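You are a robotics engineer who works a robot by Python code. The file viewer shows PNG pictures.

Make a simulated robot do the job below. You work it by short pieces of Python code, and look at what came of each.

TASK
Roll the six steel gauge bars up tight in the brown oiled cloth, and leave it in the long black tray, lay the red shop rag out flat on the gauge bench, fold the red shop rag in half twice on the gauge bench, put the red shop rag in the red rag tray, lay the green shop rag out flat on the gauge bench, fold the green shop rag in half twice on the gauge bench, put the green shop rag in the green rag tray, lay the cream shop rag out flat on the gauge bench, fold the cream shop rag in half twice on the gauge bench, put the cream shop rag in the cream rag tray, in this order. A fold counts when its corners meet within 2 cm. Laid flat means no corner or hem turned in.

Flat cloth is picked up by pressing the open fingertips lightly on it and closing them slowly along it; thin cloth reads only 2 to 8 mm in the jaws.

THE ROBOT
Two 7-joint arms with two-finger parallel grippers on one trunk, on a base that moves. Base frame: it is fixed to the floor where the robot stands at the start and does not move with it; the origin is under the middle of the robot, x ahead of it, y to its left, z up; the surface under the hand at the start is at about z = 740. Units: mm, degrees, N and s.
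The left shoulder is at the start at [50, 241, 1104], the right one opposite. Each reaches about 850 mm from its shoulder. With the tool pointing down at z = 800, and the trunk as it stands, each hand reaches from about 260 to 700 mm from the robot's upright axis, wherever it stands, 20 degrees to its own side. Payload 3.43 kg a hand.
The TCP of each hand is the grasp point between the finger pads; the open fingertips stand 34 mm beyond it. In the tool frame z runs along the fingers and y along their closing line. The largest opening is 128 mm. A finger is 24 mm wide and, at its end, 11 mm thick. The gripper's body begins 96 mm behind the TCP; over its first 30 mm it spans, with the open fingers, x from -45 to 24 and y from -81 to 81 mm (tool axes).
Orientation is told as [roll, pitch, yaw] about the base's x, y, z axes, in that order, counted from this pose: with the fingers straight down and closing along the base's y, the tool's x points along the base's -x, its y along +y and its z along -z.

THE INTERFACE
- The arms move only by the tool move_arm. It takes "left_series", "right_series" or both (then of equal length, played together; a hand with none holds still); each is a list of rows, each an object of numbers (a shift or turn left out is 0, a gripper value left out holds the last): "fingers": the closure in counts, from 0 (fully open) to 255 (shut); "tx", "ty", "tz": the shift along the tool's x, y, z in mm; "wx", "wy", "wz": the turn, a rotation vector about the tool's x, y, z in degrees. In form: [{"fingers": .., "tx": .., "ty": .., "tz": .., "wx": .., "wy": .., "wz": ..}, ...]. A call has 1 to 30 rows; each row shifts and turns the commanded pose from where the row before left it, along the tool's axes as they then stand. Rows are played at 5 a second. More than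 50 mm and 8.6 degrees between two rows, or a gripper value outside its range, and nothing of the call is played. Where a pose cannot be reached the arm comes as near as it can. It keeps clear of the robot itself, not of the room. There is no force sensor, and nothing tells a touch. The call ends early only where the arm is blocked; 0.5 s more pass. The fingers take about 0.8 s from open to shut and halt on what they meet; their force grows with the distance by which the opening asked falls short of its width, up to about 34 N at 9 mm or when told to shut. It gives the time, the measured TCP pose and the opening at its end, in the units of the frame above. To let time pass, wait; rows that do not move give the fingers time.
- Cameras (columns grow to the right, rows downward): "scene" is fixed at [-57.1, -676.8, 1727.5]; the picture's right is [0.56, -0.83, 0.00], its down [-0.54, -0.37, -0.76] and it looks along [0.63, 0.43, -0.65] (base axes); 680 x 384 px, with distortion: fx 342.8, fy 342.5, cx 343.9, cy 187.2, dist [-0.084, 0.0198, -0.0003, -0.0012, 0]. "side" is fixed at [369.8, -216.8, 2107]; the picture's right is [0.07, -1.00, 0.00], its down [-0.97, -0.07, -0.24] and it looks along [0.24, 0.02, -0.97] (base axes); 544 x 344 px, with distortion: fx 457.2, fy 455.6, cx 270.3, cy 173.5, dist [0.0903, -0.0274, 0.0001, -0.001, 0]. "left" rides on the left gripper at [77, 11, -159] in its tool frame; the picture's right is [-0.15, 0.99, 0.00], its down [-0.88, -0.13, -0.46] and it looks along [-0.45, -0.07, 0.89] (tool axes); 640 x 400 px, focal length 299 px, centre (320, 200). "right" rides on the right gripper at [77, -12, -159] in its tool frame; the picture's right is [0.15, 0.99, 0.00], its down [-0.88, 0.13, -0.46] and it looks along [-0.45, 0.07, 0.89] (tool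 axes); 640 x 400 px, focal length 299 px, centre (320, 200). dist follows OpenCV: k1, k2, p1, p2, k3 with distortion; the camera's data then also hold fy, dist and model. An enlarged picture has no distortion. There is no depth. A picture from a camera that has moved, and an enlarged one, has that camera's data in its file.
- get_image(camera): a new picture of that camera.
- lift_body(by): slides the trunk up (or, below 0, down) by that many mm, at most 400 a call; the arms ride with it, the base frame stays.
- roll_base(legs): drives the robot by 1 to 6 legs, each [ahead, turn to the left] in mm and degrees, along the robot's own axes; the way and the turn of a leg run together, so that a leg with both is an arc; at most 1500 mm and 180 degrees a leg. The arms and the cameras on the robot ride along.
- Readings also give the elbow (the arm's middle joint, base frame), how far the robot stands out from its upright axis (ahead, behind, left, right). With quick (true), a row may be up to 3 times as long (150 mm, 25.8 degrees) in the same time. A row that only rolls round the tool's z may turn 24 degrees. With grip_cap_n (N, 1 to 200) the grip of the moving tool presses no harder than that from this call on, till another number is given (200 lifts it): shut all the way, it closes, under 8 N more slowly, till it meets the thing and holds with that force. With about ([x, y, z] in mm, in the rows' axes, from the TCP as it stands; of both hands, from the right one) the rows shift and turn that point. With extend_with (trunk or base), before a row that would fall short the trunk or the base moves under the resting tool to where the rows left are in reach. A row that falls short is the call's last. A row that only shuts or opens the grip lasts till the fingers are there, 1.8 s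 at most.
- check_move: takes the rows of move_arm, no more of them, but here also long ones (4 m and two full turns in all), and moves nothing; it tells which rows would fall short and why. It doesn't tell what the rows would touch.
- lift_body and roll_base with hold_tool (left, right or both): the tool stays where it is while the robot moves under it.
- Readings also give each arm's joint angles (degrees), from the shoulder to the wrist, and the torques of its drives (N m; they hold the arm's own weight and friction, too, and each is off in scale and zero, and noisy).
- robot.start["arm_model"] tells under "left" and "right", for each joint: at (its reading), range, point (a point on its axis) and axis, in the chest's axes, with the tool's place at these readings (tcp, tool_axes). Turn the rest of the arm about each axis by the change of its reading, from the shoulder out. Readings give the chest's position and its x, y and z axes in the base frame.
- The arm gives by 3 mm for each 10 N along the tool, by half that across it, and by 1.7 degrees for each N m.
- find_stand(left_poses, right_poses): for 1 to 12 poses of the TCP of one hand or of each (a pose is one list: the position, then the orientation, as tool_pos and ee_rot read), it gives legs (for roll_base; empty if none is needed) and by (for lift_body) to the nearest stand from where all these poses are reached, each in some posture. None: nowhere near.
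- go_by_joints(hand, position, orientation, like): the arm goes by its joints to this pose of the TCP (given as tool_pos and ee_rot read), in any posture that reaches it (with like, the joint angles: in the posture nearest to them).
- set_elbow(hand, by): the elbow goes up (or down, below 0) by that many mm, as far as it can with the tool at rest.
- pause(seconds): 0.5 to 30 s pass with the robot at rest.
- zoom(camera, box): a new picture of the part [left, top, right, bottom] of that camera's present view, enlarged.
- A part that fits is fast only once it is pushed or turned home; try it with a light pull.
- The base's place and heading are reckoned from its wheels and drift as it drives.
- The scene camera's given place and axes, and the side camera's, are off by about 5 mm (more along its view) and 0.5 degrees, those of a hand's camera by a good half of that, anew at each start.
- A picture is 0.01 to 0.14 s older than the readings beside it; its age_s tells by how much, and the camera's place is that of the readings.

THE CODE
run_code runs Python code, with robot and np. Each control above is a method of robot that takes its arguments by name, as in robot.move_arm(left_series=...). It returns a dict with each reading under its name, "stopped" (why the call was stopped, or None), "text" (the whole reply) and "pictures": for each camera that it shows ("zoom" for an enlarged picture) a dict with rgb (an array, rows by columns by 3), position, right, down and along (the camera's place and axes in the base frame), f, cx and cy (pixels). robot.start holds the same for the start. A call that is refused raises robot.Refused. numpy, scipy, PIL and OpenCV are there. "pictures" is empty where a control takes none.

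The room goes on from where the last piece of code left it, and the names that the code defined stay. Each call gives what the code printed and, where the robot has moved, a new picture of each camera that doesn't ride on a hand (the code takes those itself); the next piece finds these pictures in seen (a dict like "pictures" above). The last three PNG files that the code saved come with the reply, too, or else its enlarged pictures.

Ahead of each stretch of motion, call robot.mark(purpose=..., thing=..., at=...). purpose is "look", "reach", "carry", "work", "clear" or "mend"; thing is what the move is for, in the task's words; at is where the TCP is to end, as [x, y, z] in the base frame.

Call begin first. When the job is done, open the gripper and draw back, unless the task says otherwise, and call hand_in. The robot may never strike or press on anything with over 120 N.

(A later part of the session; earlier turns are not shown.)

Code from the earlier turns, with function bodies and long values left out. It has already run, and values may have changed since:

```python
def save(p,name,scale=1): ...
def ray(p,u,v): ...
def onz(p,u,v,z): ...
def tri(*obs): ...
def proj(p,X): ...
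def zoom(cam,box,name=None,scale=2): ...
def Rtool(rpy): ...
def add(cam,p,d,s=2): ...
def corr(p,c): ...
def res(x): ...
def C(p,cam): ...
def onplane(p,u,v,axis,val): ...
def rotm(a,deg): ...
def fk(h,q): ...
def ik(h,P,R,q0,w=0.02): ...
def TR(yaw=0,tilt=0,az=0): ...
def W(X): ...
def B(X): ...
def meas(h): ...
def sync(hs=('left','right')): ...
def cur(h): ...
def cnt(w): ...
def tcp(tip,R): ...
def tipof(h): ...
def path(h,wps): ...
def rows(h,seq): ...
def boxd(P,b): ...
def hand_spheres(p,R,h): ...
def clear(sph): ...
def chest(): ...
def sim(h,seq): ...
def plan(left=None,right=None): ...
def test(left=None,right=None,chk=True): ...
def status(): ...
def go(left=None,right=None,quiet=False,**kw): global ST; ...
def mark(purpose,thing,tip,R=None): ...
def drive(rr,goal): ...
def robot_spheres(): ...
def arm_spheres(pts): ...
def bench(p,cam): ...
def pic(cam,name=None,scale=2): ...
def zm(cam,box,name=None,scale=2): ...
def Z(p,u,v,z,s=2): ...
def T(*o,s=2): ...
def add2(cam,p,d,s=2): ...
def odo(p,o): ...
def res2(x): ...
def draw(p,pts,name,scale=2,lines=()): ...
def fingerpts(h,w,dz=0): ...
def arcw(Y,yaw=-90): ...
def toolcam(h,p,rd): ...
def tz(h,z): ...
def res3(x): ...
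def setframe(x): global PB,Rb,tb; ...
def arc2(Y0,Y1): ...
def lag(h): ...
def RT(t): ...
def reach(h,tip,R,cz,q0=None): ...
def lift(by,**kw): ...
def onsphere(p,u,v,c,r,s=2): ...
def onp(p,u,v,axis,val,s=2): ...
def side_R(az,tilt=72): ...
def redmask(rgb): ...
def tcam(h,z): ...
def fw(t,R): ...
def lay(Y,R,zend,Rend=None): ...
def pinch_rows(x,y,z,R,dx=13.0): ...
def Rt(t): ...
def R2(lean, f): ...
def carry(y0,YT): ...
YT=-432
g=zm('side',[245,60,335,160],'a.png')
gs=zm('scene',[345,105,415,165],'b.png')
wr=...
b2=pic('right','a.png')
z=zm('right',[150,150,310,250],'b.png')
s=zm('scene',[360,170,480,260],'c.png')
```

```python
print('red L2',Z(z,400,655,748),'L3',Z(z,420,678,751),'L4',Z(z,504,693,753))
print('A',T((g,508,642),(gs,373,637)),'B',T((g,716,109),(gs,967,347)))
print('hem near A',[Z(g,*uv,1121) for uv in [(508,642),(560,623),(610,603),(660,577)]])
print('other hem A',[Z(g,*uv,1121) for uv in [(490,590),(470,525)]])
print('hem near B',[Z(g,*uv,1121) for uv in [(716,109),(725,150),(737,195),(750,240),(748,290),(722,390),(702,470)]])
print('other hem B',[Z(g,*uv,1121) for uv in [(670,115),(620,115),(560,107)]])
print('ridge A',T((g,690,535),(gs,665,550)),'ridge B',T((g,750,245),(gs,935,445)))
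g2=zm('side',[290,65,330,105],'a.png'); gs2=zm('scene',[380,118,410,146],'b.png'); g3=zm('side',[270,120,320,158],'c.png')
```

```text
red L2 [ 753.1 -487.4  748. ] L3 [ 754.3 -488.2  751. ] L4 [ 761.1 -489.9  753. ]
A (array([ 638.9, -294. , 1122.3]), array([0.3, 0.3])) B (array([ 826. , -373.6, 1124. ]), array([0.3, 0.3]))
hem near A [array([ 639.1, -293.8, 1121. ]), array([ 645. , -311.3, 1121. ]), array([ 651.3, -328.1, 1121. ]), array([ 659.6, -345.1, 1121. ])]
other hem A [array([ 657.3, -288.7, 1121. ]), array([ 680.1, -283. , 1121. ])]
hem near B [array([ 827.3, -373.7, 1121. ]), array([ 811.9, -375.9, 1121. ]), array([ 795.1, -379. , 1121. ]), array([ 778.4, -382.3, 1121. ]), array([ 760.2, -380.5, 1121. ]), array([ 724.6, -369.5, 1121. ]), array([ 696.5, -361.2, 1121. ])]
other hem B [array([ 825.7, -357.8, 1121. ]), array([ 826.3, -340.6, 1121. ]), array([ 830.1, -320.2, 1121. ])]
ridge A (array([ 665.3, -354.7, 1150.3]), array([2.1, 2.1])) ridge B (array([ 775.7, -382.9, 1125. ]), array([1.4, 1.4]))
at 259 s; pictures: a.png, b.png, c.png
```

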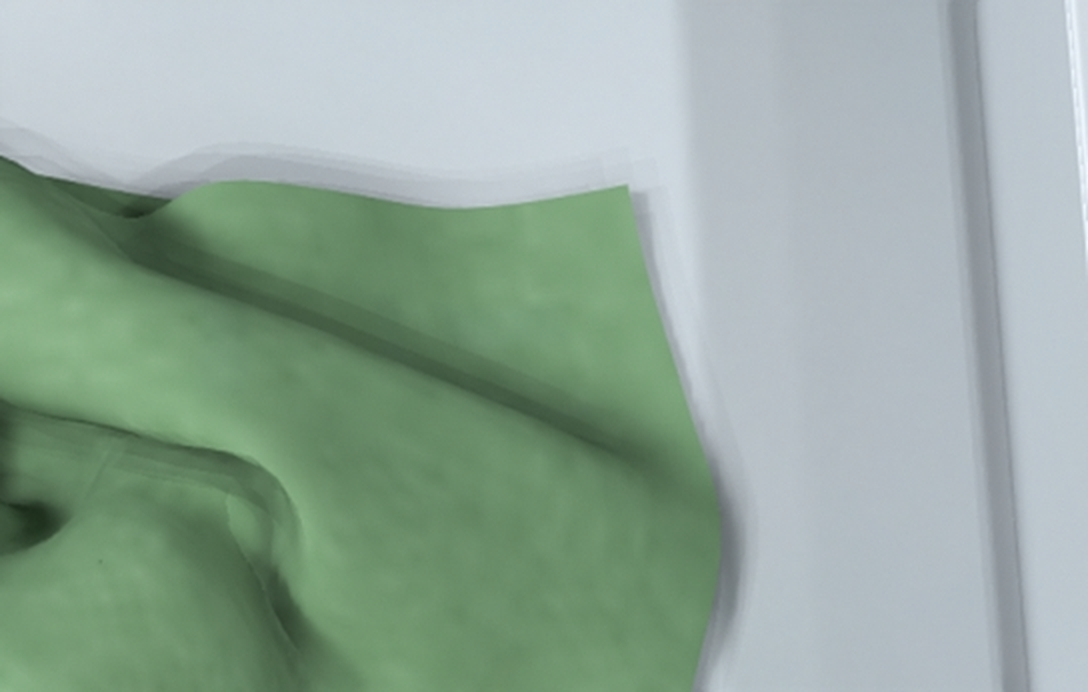

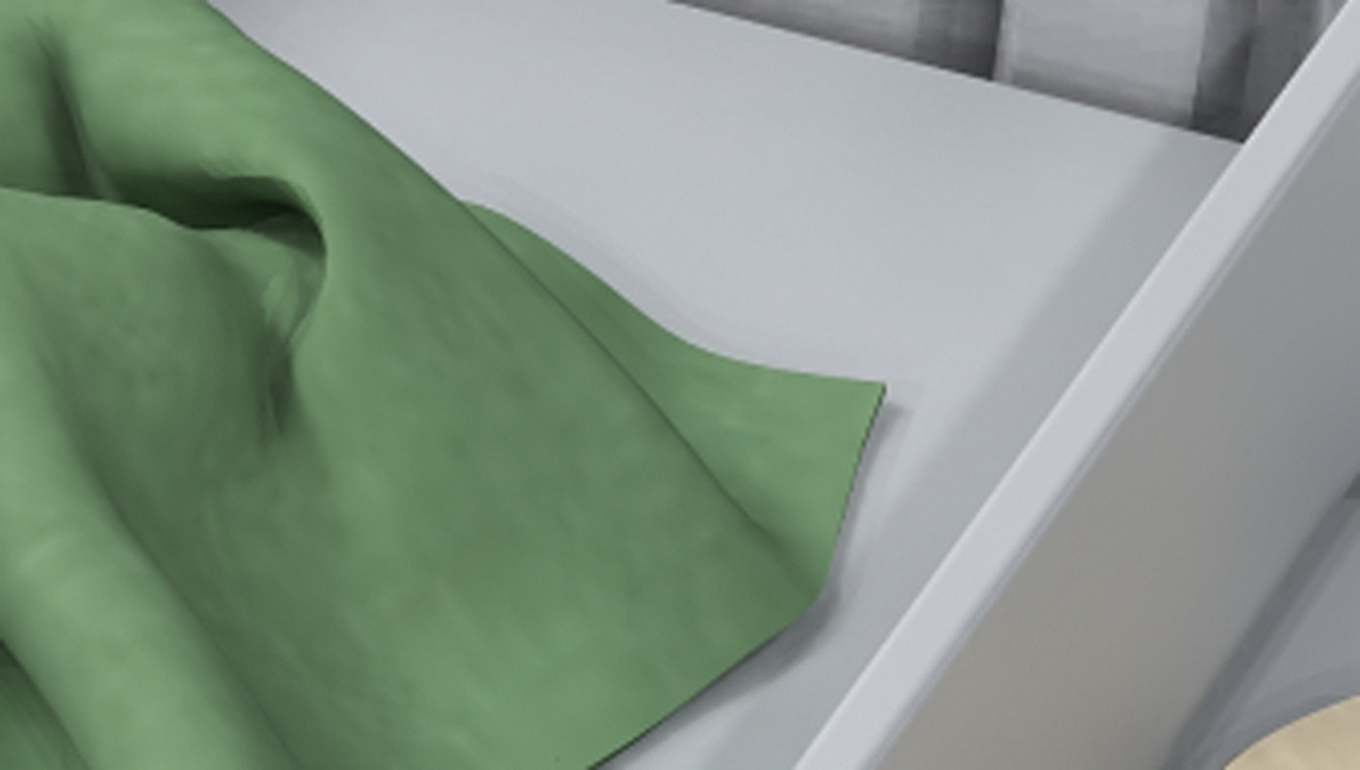

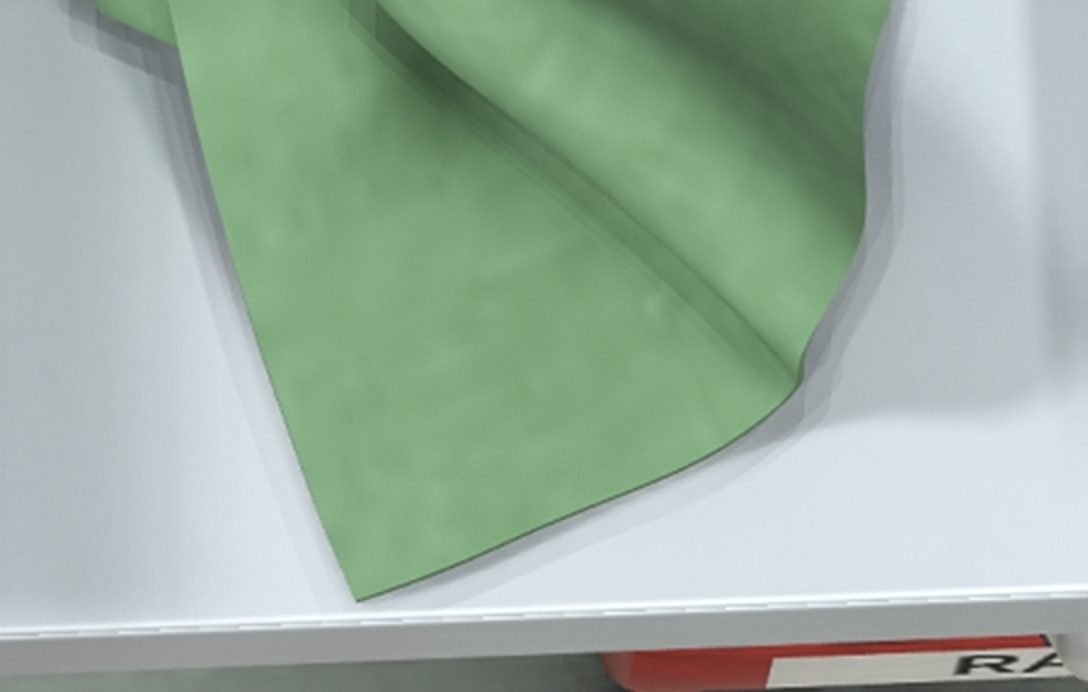

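```python
def u(az): return np.array([np.cos(np.radians(az)),np.sin(np.radians(az)),0.])
def tiltR(R,t,az): # tip fingers by t toward azimuth az (world)
    ax=np.array([np.sin(np.radians(az)),-np.cos(np.radians(az)),0.])
    from scipy.spatial.transform import Rotation as Ro
    return Ro.from_rotvec(ax*np.radians(t)).as_matrix()@R
print(np.round(tiltR(TR(-90,0,0),10,0)-TR(-90,10,0),3))
HA=np.array([639.,-293.9,0])+27*u(-70.4); nA=u(19.6)
HB=np.array([826.3,-373.6,0])+13*u(-170.6); nB=u(99.4)
PA=HA+12*nA; PB=HB+12*nB
print(PA,PB)
for t in (6,12,18):
    RA=tiltR(TR(-70.4,1.5,19.6),t,-70.4)
    wl=[((500,-60,1000),tiltR(TR(-30,0,0),15,-40),6),((540,-200,1170),tiltR(TR(-70,0,0),20,-50),7),((PA[0],PA[1],1150),RA,5),((PA[0],PA[1],1120),RA,3)]
    print('t',t); test(left=wl)
for t in (12,20):
    RB=tiltR(TR(9.4,1.5,99.4),t,9.4)
    wr=[((700,-470,830),Rt(35),4),((540,-520,960),fw(25,TR(-50,0,0)),7),((560,-500,1210),fw(25,TR(0,0,0)),8),((760,-400,1230),RB,6),((PB[0],PB[1],1122),RB,4)]
    print('t',t); test(right=wr)
```

```text
[[-0.  0.  0.]
 [ 0.  0.  0.]
 [ 0.  0. -0.]]
[ 659.4 -315.3    0. ] [ 811.5 -363.9    0. ]
t 6
 sim left ik err 0.0 clearance (61, 'lshelf', 19, 11) q end [ 102.   -6.  -65.   57.   86. -110.   -5.] j4 52.0 142.0 |j6| 115.0 |j7| 62.0
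  left 21 rows, max step 45.7 mm 5.7 deg
  hand-hand gap (220, 20)
   every row is in reach
t 12
 sim left ik err 0.0 clearance (61, 'lshelf', 19, 11) q end [  99.   -1.  -62.   67.   86. -107.   -1.] j4 62.0 142.0 |j6| 115.0 |j7| 62.0
  left 21 rows, max step 45.1 mm 5.7 deg
  hand-hand gap (226, 20)
   every row is in reach
t 18
 sim left ik err 0.0 clearance (61, 'lshelf', 19, 11) q end [  96.    4.  -60.   75.   85. -103.    1.] j4 70.0 142.0 |j6| 115.0 |j7| 62.0
  left 21 rows, max step 44.5 mm 5.7 deg
  hand-hand gap (231, 20)
   every row is in reach
t 12
 sim right ik err 9.7 clearance (34, 'shelf', 8, 1) q end [ 107.    9.  -79.   40.  -92.  100. -158.] j4 36.0 144.0 |j6| 115.0 |j7| 161.0
  right 29 rows, max step 50.1 mm 6.2 deg
  hand-hand gap (272, 2)
   right hand would fall short: row 9, 10, 11, 12 (row 9: joint 4 at its end (1 is at the shoulder); short by 9.0 mm and 1.0 degrees; another posture of the arm reaches the last pose; with extend_with the robot looks for a place from which the rows are in reach)
t 20
 sim right ik err 9.7 clearance (34, 'shelf', 8, 1) q end [ 105.   18.  -77.   59.  -96.   94. -149.] j4 57.0 144.0 |j6| 115.0 |j7| 151.0
  right 29 rows, max step 49.3 mm 6.2 deg
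  hand-hand gap (272, 2)
   right hand would fall short: row 9, 10 (row 9: joint 4 at its end (1 is at the shoulder); short by 9.0 mm and 1.0 degrees; another posture of the arm reaches the last pose; with extend_with the robot looks for a place from which the rows are in reach)
at 259 s; pictures: scene, side
```

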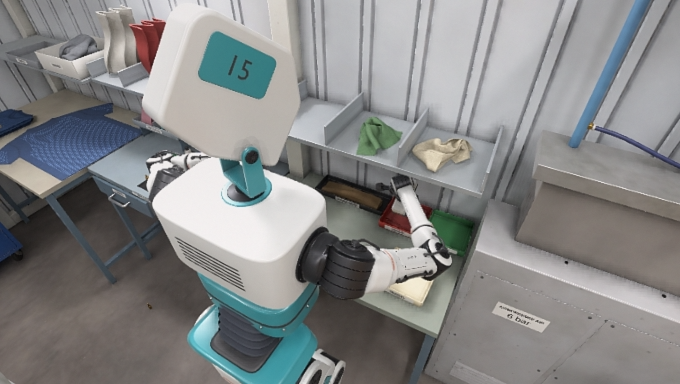

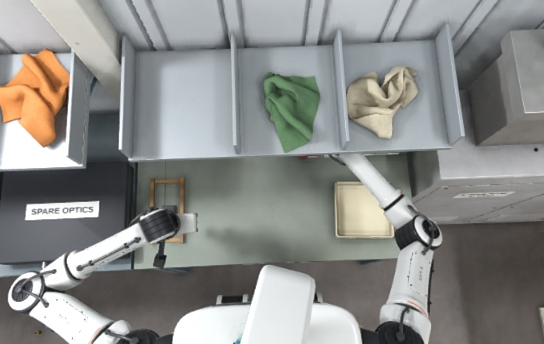

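```python
RA=tiltR(TR(-70.4,1.5,19.6),10,-70.4); RB=tiltR(TR(9.4,1.5,99.4),15,9.4)
RA2=tiltR(TR(-72,0,0),30,-65)
def P(p,z): return (p[0],p[1],z)
wl1=[((535,-40,900),fw(6,TR(-10,0,0)),4),((545,-130,1060),tiltR(TR(-40,0,0),12,-40),7),((575,-240,1175),tiltR(TR(-65,0,0),14,-55),6,38),((645,-305,1165),RA,4),(P(PA,1142),RA,3)]
wr1=[((715,-450,805),Rt(29),4),((595,-450,865),fw(16,TR(-55,0,0)),5),((575,-455,1010),fw(8,TR(-20,0,0)),5),((585,-470,1200),fw(16,TR(0,0,0)),6,38),((680,-490,1255),fw(20,TR(5,0,0)),4)]
test(left=wl1,right=wr1)
PA2=PA+17*nA; PB2=PB+17*nB
wl2=[(P(PA,1120),RA,3),(P(PA2,1120),RA,3),((668,-298,1140),RA2,4),(None,None,7)]
wr2=[(None,None,6),((790,-390,1230),RB,4),(P(PB,1122),RB,4),(P(PB2,1122),RB,3)]
wl3=[((660,-285,1170),RA2,2),((630,-250,1235),tiltR(fw(15,TR(-78,0,0)),20,-90),5),((585,-218,1305),tiltR(fw(28,TR(-85,0,0)),8,-90),5),((520,-200,1315),Rt(30),4),((480,-150,1170),Rt(15),5),((470,-132,1020),Rt(3),5)]
wr3=[((795,-358,1170),RB,2),((735,-385,1245),fw(25,TR(-25,0,0)),5),((630,-400,1310),fw(30,TR(-62,0,0)),5),((520,-395,1315),Rt(30),4),((480,-348,1170),Rt(15),5),((470,-332,1020),Rt(3),5)]
test(left=wl1+wl2+wl3,right=wr1+wr2+wr3,chk=False)
```

```text
sim left ik err 0.0 clearance (56, 'lshelf', 19, 12) q end [ 104.   -4.  -64.   60.   89. -109.   -3.] j4 60.0 134.0 |j6| 115.0 |j7| 64.0
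 sim right ik err 0.0 clearance (28, 'shelf', 11, 11) q end [ 122.   39.  -75.   79.  -84.  113. -142.] j4 79.0 127.0 |j6| 115.0 |j7| 142.0
  left 24 rows, max step 31.4 mm 4.4 deg
  right 24 rows, max step 35.8 mm 7.5 deg
  hand-hand gap (72, 19)
   every row is in reach
 sim left ik err 0.0 clearance (53, 'd1', 19, 33) q end [107.  36. -82. 131. 109. -95.   6.] j4 60.0 134.0 |j6| 115.0 |j7| 64.0
 sim right ik err 0.0 clearance (28, 'shelf', 11, 11) q end [113.  32. -89. 128. -69.  88.   5.] j4 32.0 129.0 |j6| 115.0 |j7| 164.0
  left 67 rows, max step 39.6 mm 5.0 deg
  right 67 rows, max step 51.0 mm 7.5 deg
  hand-hand gap (42, 56)
at 259 s; pictures: scene, side
```

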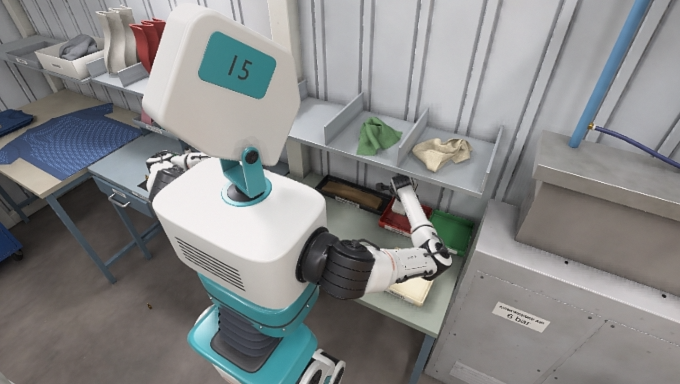

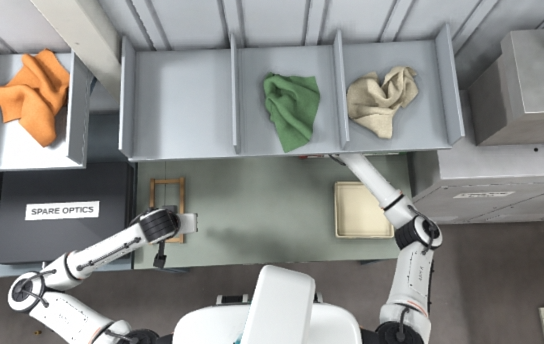

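```python
mark('reach','green shop rag',P(PA,1120))
go(left=wl1,right=wr1)
a=pic('left','a.png')
a2=zm('left',[230,90,410,230],'b.png')
b=pic('right','c.png')
```

```text
t 264.7
left tip [ 659.  -315.2 1141.8] err [-0.2 -0.1 -0.1] 0.4deg w 37.4 elbow [ 508.  -29. 1296.] q [ 111.   -2.  -76.   59.  102. -102.   -4.]
right tip [ 680.3 -488.6 1255.4] err [0.5 1.4 0.5] 0.6deg w 38.2 elbow [ 402. -661. 1352.] q [ 132.   39.  -92.   78.  -75.  106. -144.]
at 265 s; pictures: scene, side, a.png, b.png, c.png
```

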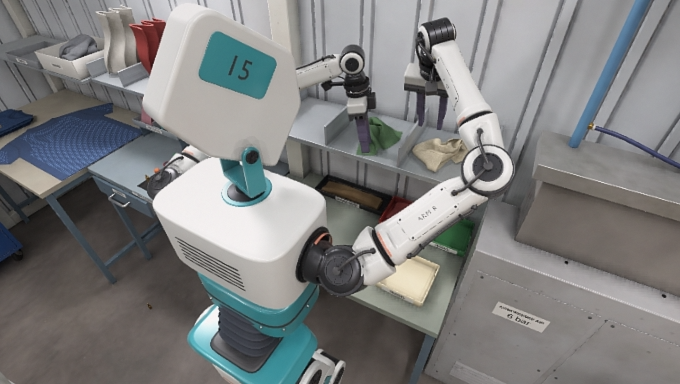

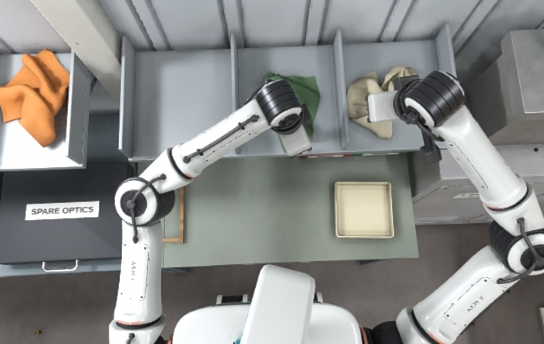

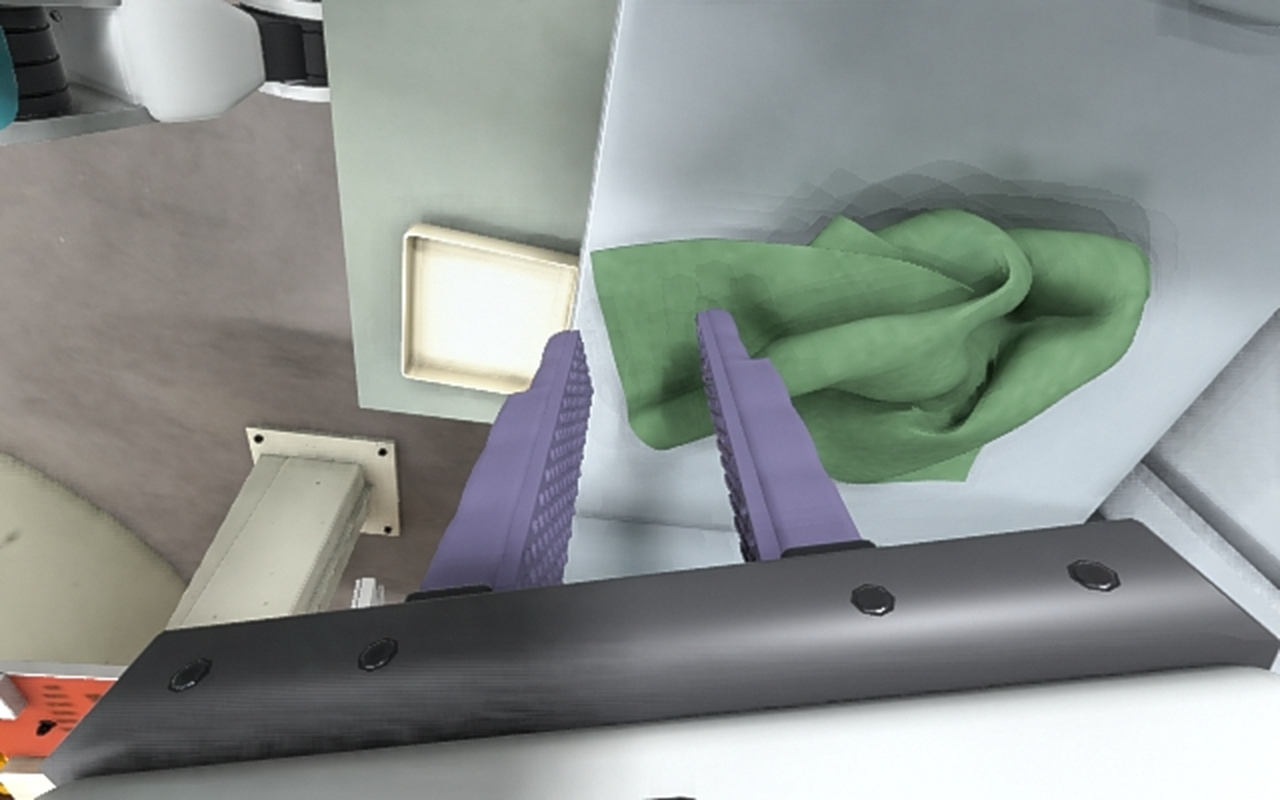

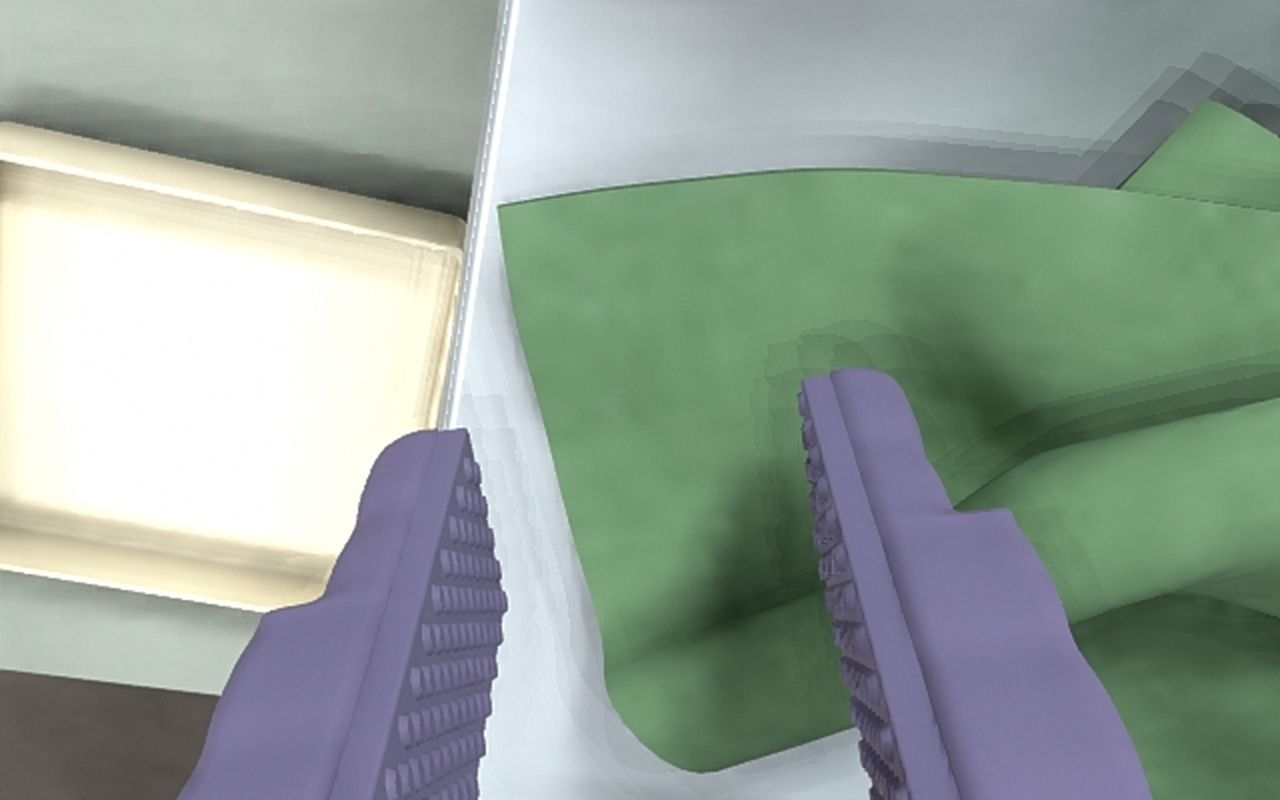

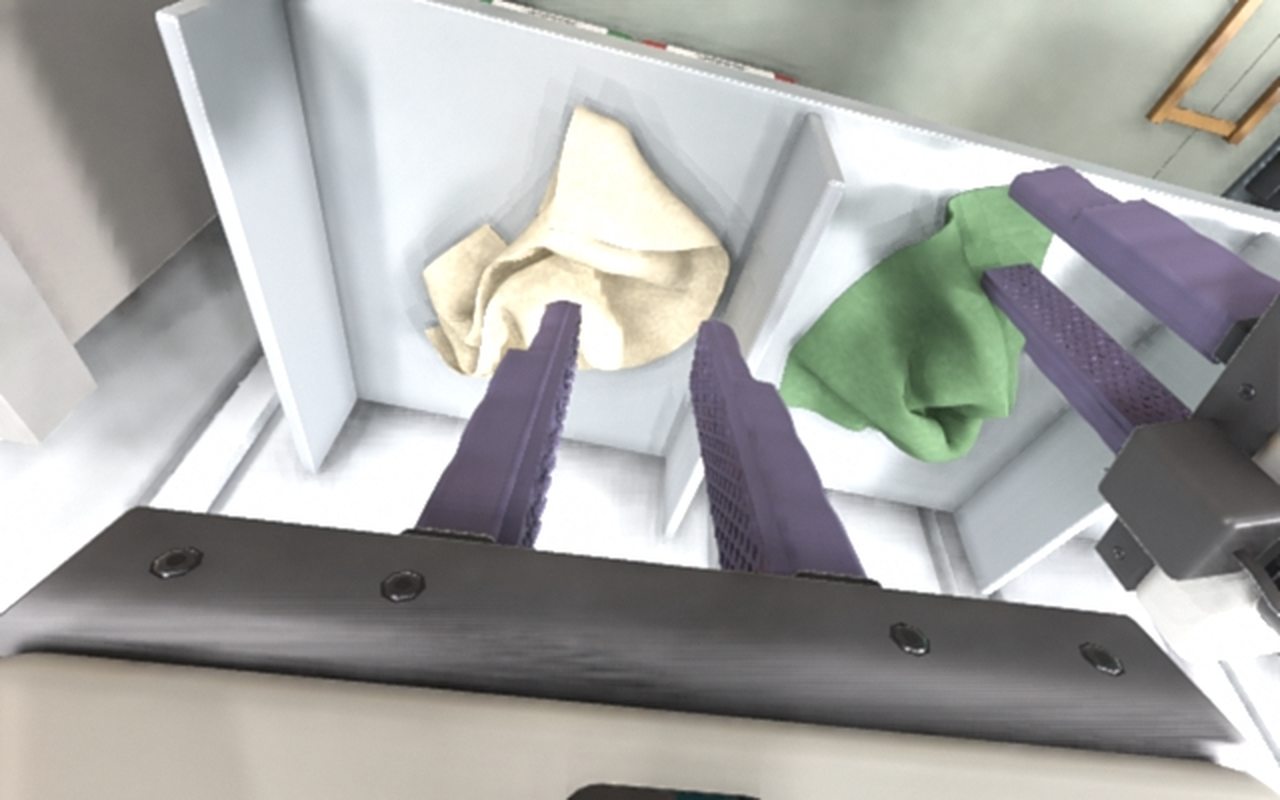

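```python
print('A',T((a2,498,206),(g3,357,601)),Z(a2,498,206,1121))
print('hem',[Z(a2,*uv,1121) for uv in [(520,320),(550,460),(580,580)]])
print('fingers',np.round(fingerpts('left',38,0),1))
cr_r=zm('right',[195,40,385,200],'a.png'); cr_s=zm('scene',[405,125,480,180],'b.png')
cr_rfull=b
```

```text
A (array([ 637.5, -293. , 1122.4]), array([1., 1.])) [ 636.8 -292.9 1121. ]
hem [array([ 641.7, -307.4, 1121. ]), array([ 648.8, -326.8, 1121. ]), array([ 656.1, -345.3, 1121. ])]
fingers [[ 645.5 -332.9 1143.6]
 [ 635.1 -336.6 1143.3]
 [ 681.2 -320.  1144.6]
 [ 691.5 -316.3 1144.9]
 [ 637.5 -310.6 1139.4]
 [ 627.2 -314.4 1139.1]
 [ 673.3 -297.7 1140.4]
 [ 683.6 -294.  1140.7]]
at 265 s; pictures: a.png, b.png
```

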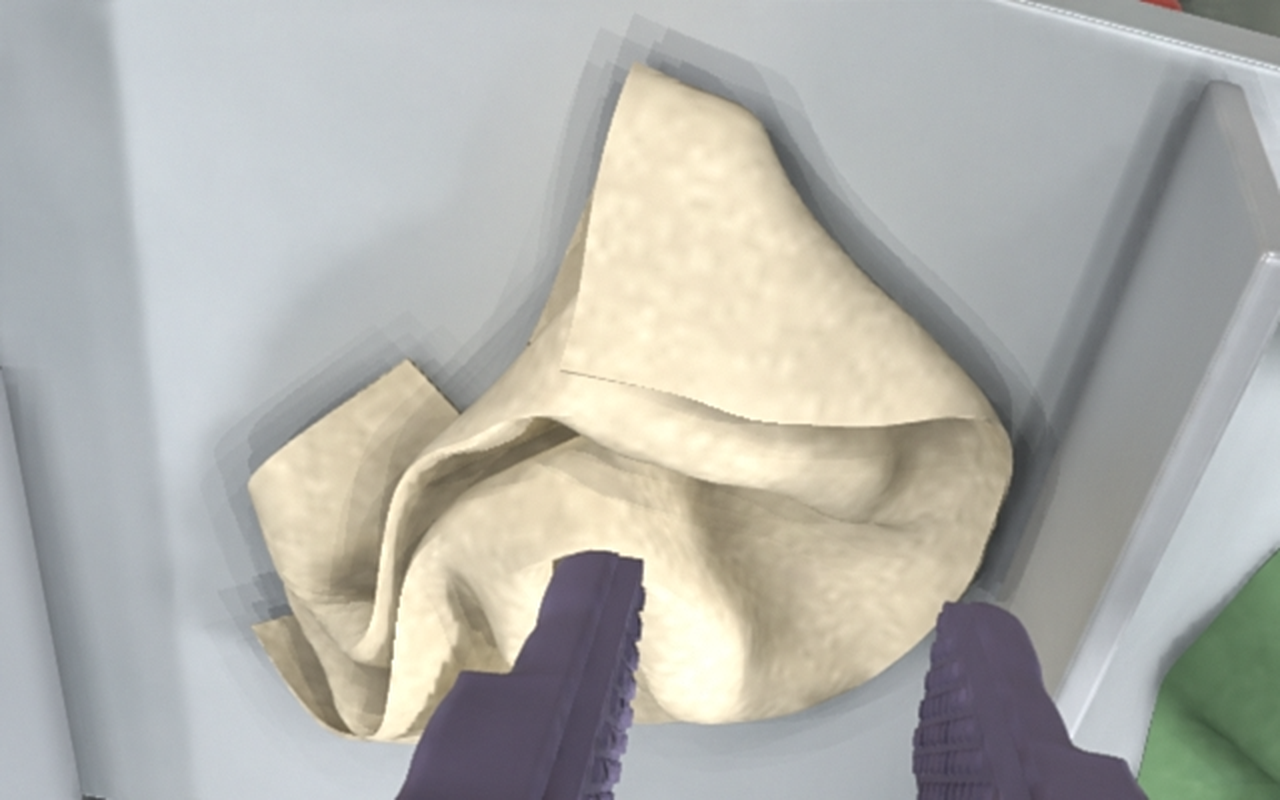

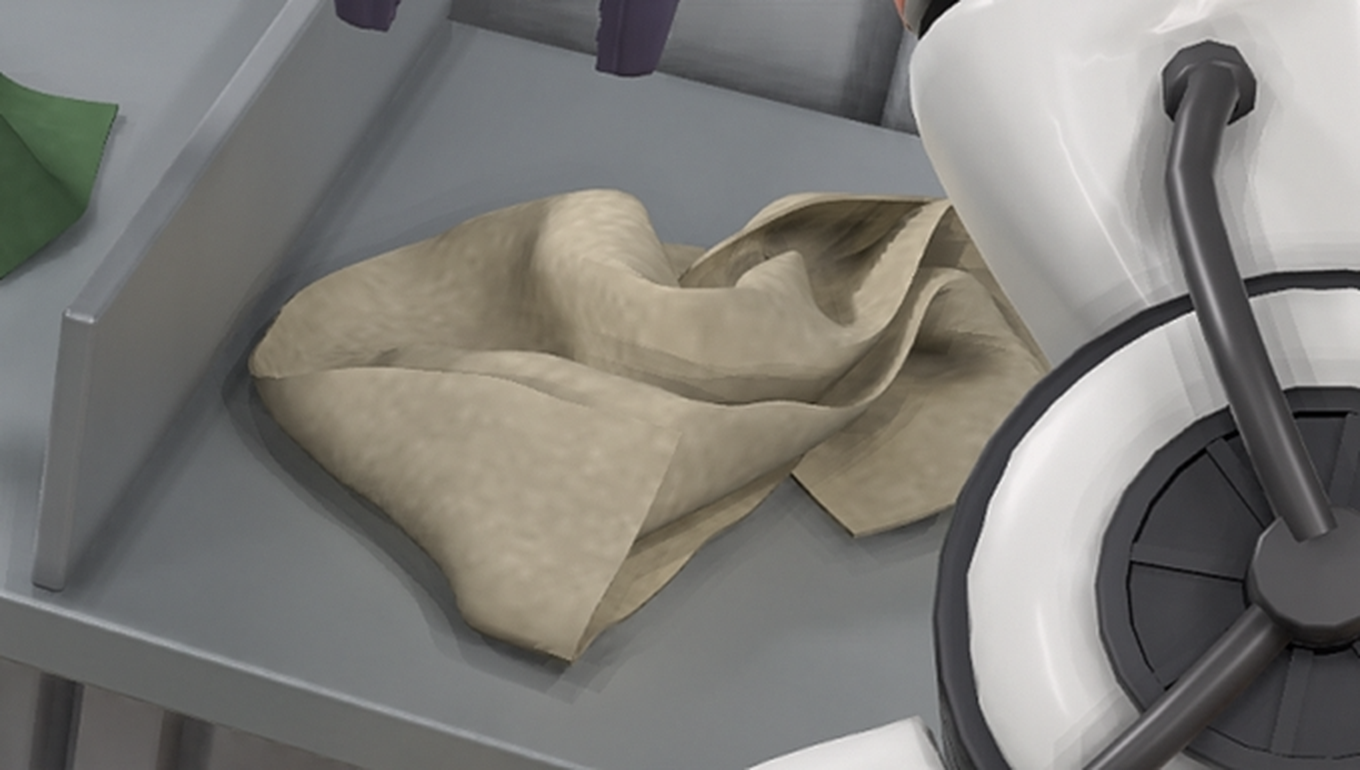

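```python
RA=tiltR(TR(-70.4,0.8,19.6),10,-70.4)
PA=np.array([659.7,-315.6,0])
go(left=[(P(PA,1128),RA,2,35),(P(PA,1119.5),RA,3)])
a2=zm('left',[230,90,410,230],'b.png')
```

```text
t 265.9
left tip [ 659.3 -317.4 1123.1] err [-0.6 -2.   3.6] 0.5deg w 35.4 elbow [ 513.  -25. 1284.] q [ 108.   -1.  -77.   62.  100. -100.   -3.]
right tip [ 680.3 -489.8 1256.3] err [0.3 0.2 1.3] 0.4deg w 38.2 elbow [ 402. -663. 1350.] q [ 133.   39.  -92.   79.  -75.  105. -144.]
at 266 s; pictures: scene, side, b.png
```

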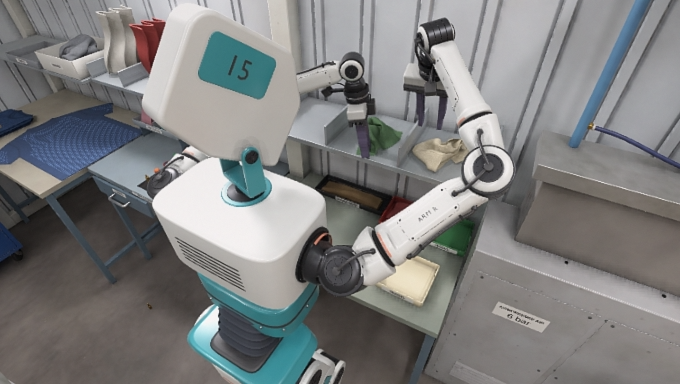

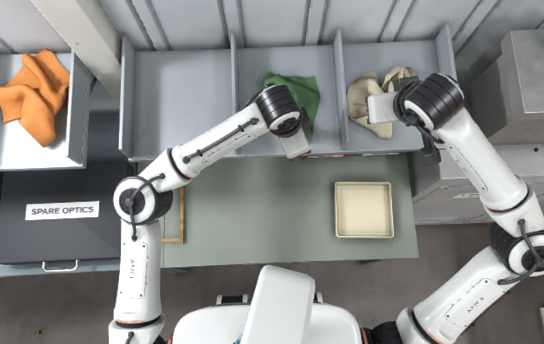

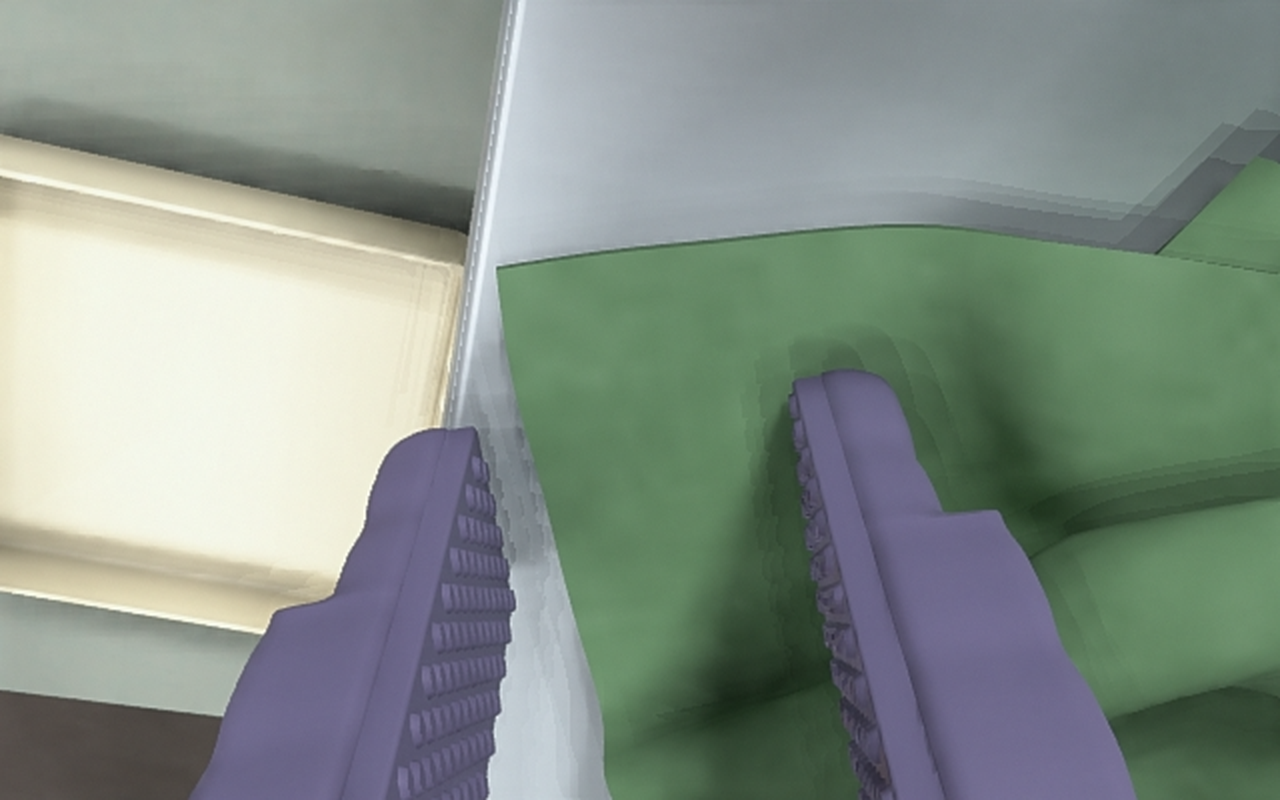

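```python
PA2=PA+16*nA
go(left=[(P(PA,1118.8),RA,1,31),(P(PA2,1118.8),tiltR(TR(-70.4,2.5,19.6),10,-70.4),7,[26,21,16,11,6,0,0]),(None,None,2)])
a2=zm('left',[230,90,410,230],'b.png')
b=zm('right',[440,60,600,200],'c.png')
```

```text
t 268.5
left tip [ 673.8 -313.1 1124.2] err [-0.7 -2.9  5.4] 0.4deg w 2.3 elbow [ 513.  -27. 1283.] q [ 108.   -1.  -77.   60.   99. -100.   -6.]
right tip [ 680.  -489.9 1256.3] err [-0.   0.2  1.3] 0.4deg w 38.2 elbow [ 402. -663. 1350.] q [ 133.   39.  -92.   79.  -75.  105. -144.]
at 269 s; pictures: scene, side, b.png, c.png
```

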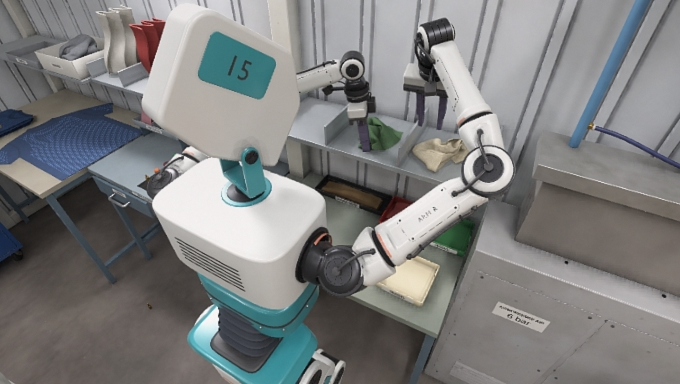

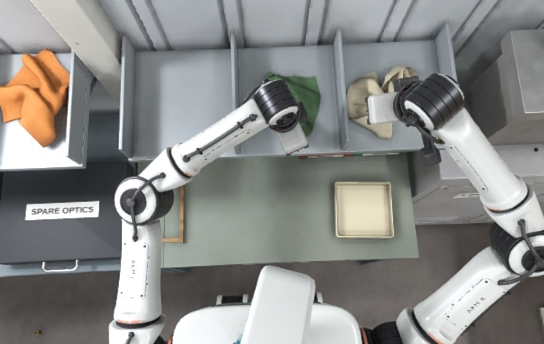

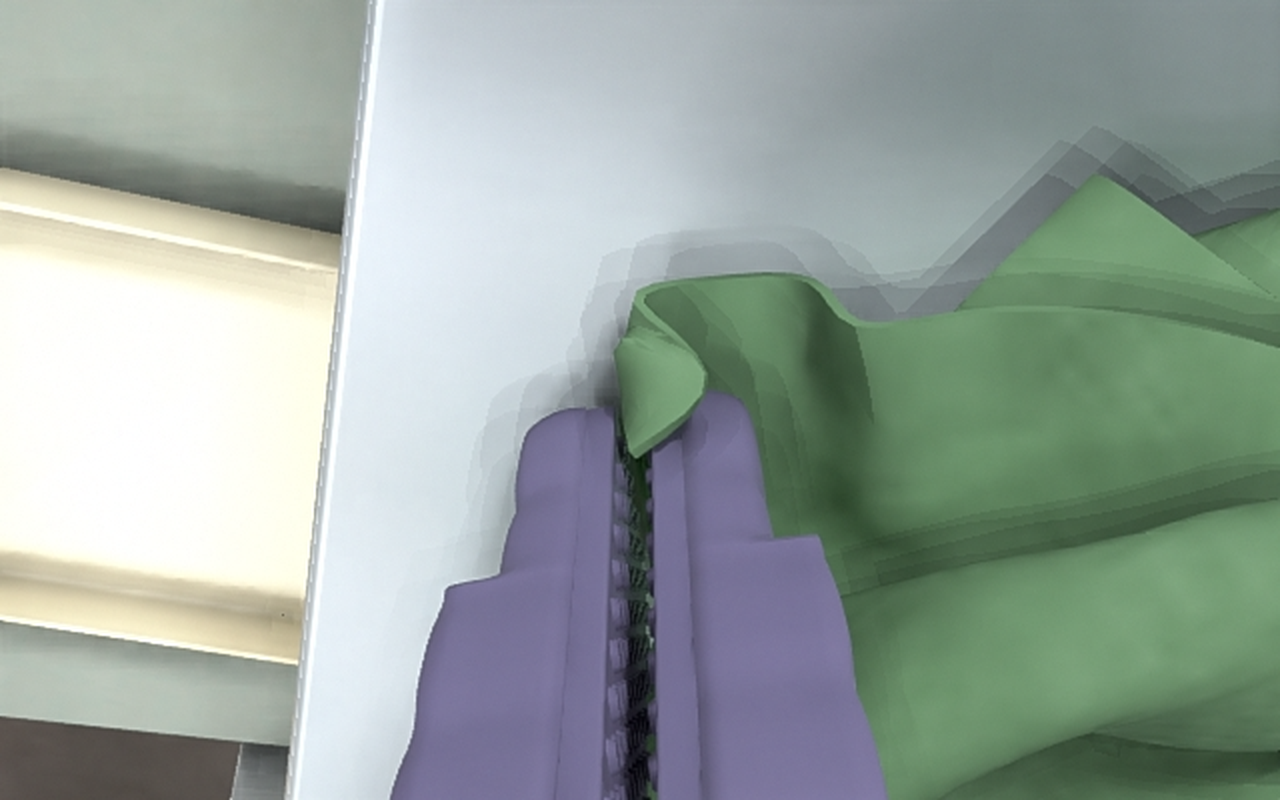

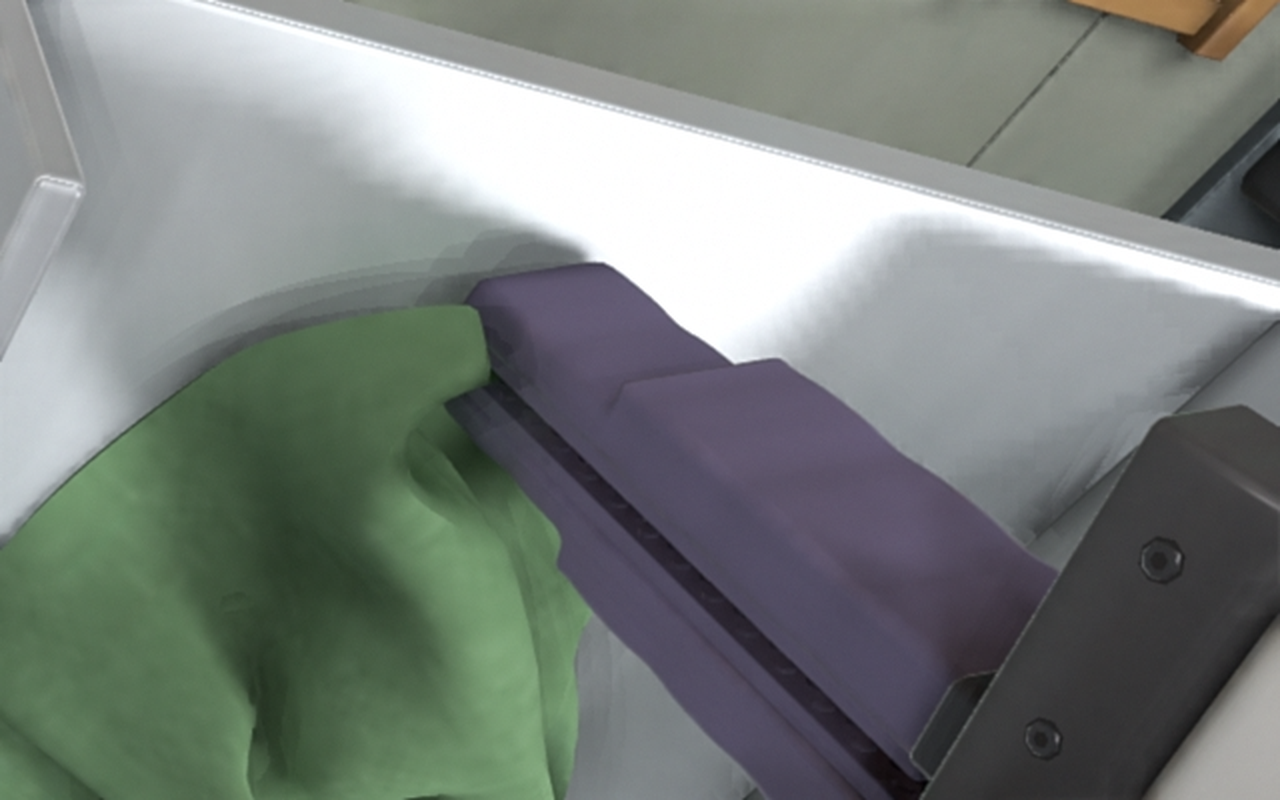

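```python
RB=tiltR(TR(9.4,1.2,99.4),15,9.4)
wl=[((672,-310,1130),tiltR(TR(-71,2,19.6),13,-70),2),((668,-300,1142),RA2,4)]
wr=[((700,-475,1252),fw(22,TR(6,0,0)),2,36),((760,-400,1228),fw(24,TR(8,0,0)),4),((800,-368,1170),tiltR(TR(9.4,1.2,99.4),18,9.4),4),(P(PB,1146),RB,3)]
test(left=wl,right=wr)
mark('reach','green shop rag',P(PB,1122))
go(left=wl,right=wr)
b=zm('right',[230,90,410,250],'b.png')
a2=zm('left',[230,90,450,250],'a.png')
gs2=zm('scene',[365,110,415,150],'c.png')
```

```text
sim left ik err 0.0 clearance (57, 'd2', 13, 5) q end [102.  18. -70.  86.  97. -84.   0.] j4 63.0 86.0 |j6| 98.0 |j7| 5.0
 sim right ik err 0.0 clearance (74, 'd3', 0, 12) q end [ 115.   11.  -95.   43.  -78.   93. -157.] j4 43.0 79.0 |j6| 104.0 |j7| 157.0
  left 13 rows, max step 6.4 mm 4.2 deg
  right 13 rows, max step 28.0 mm 1.9 deg
  hand-hand gap (65, 10)
   every row is in reach
t 271.6
left tip [ 668.4 -301.  1143.8] err [ 0.4 -1.1  1.8] 0.2deg w 2.7 elbow [ 512.   77. 1254.] q [103.  18. -71.  86.  98. -84.   0.]
right tip [ 811.5 -363.8 1146. ] err [0.  0.1 0. ] 0.1deg w 36.0 elbow [ 498. -519. 1308.] q [ 115.   11.  -93.   43.  -79.   94. -157.]
at 272 s; pictures: scene, side, b.png, a.png, c.png
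```

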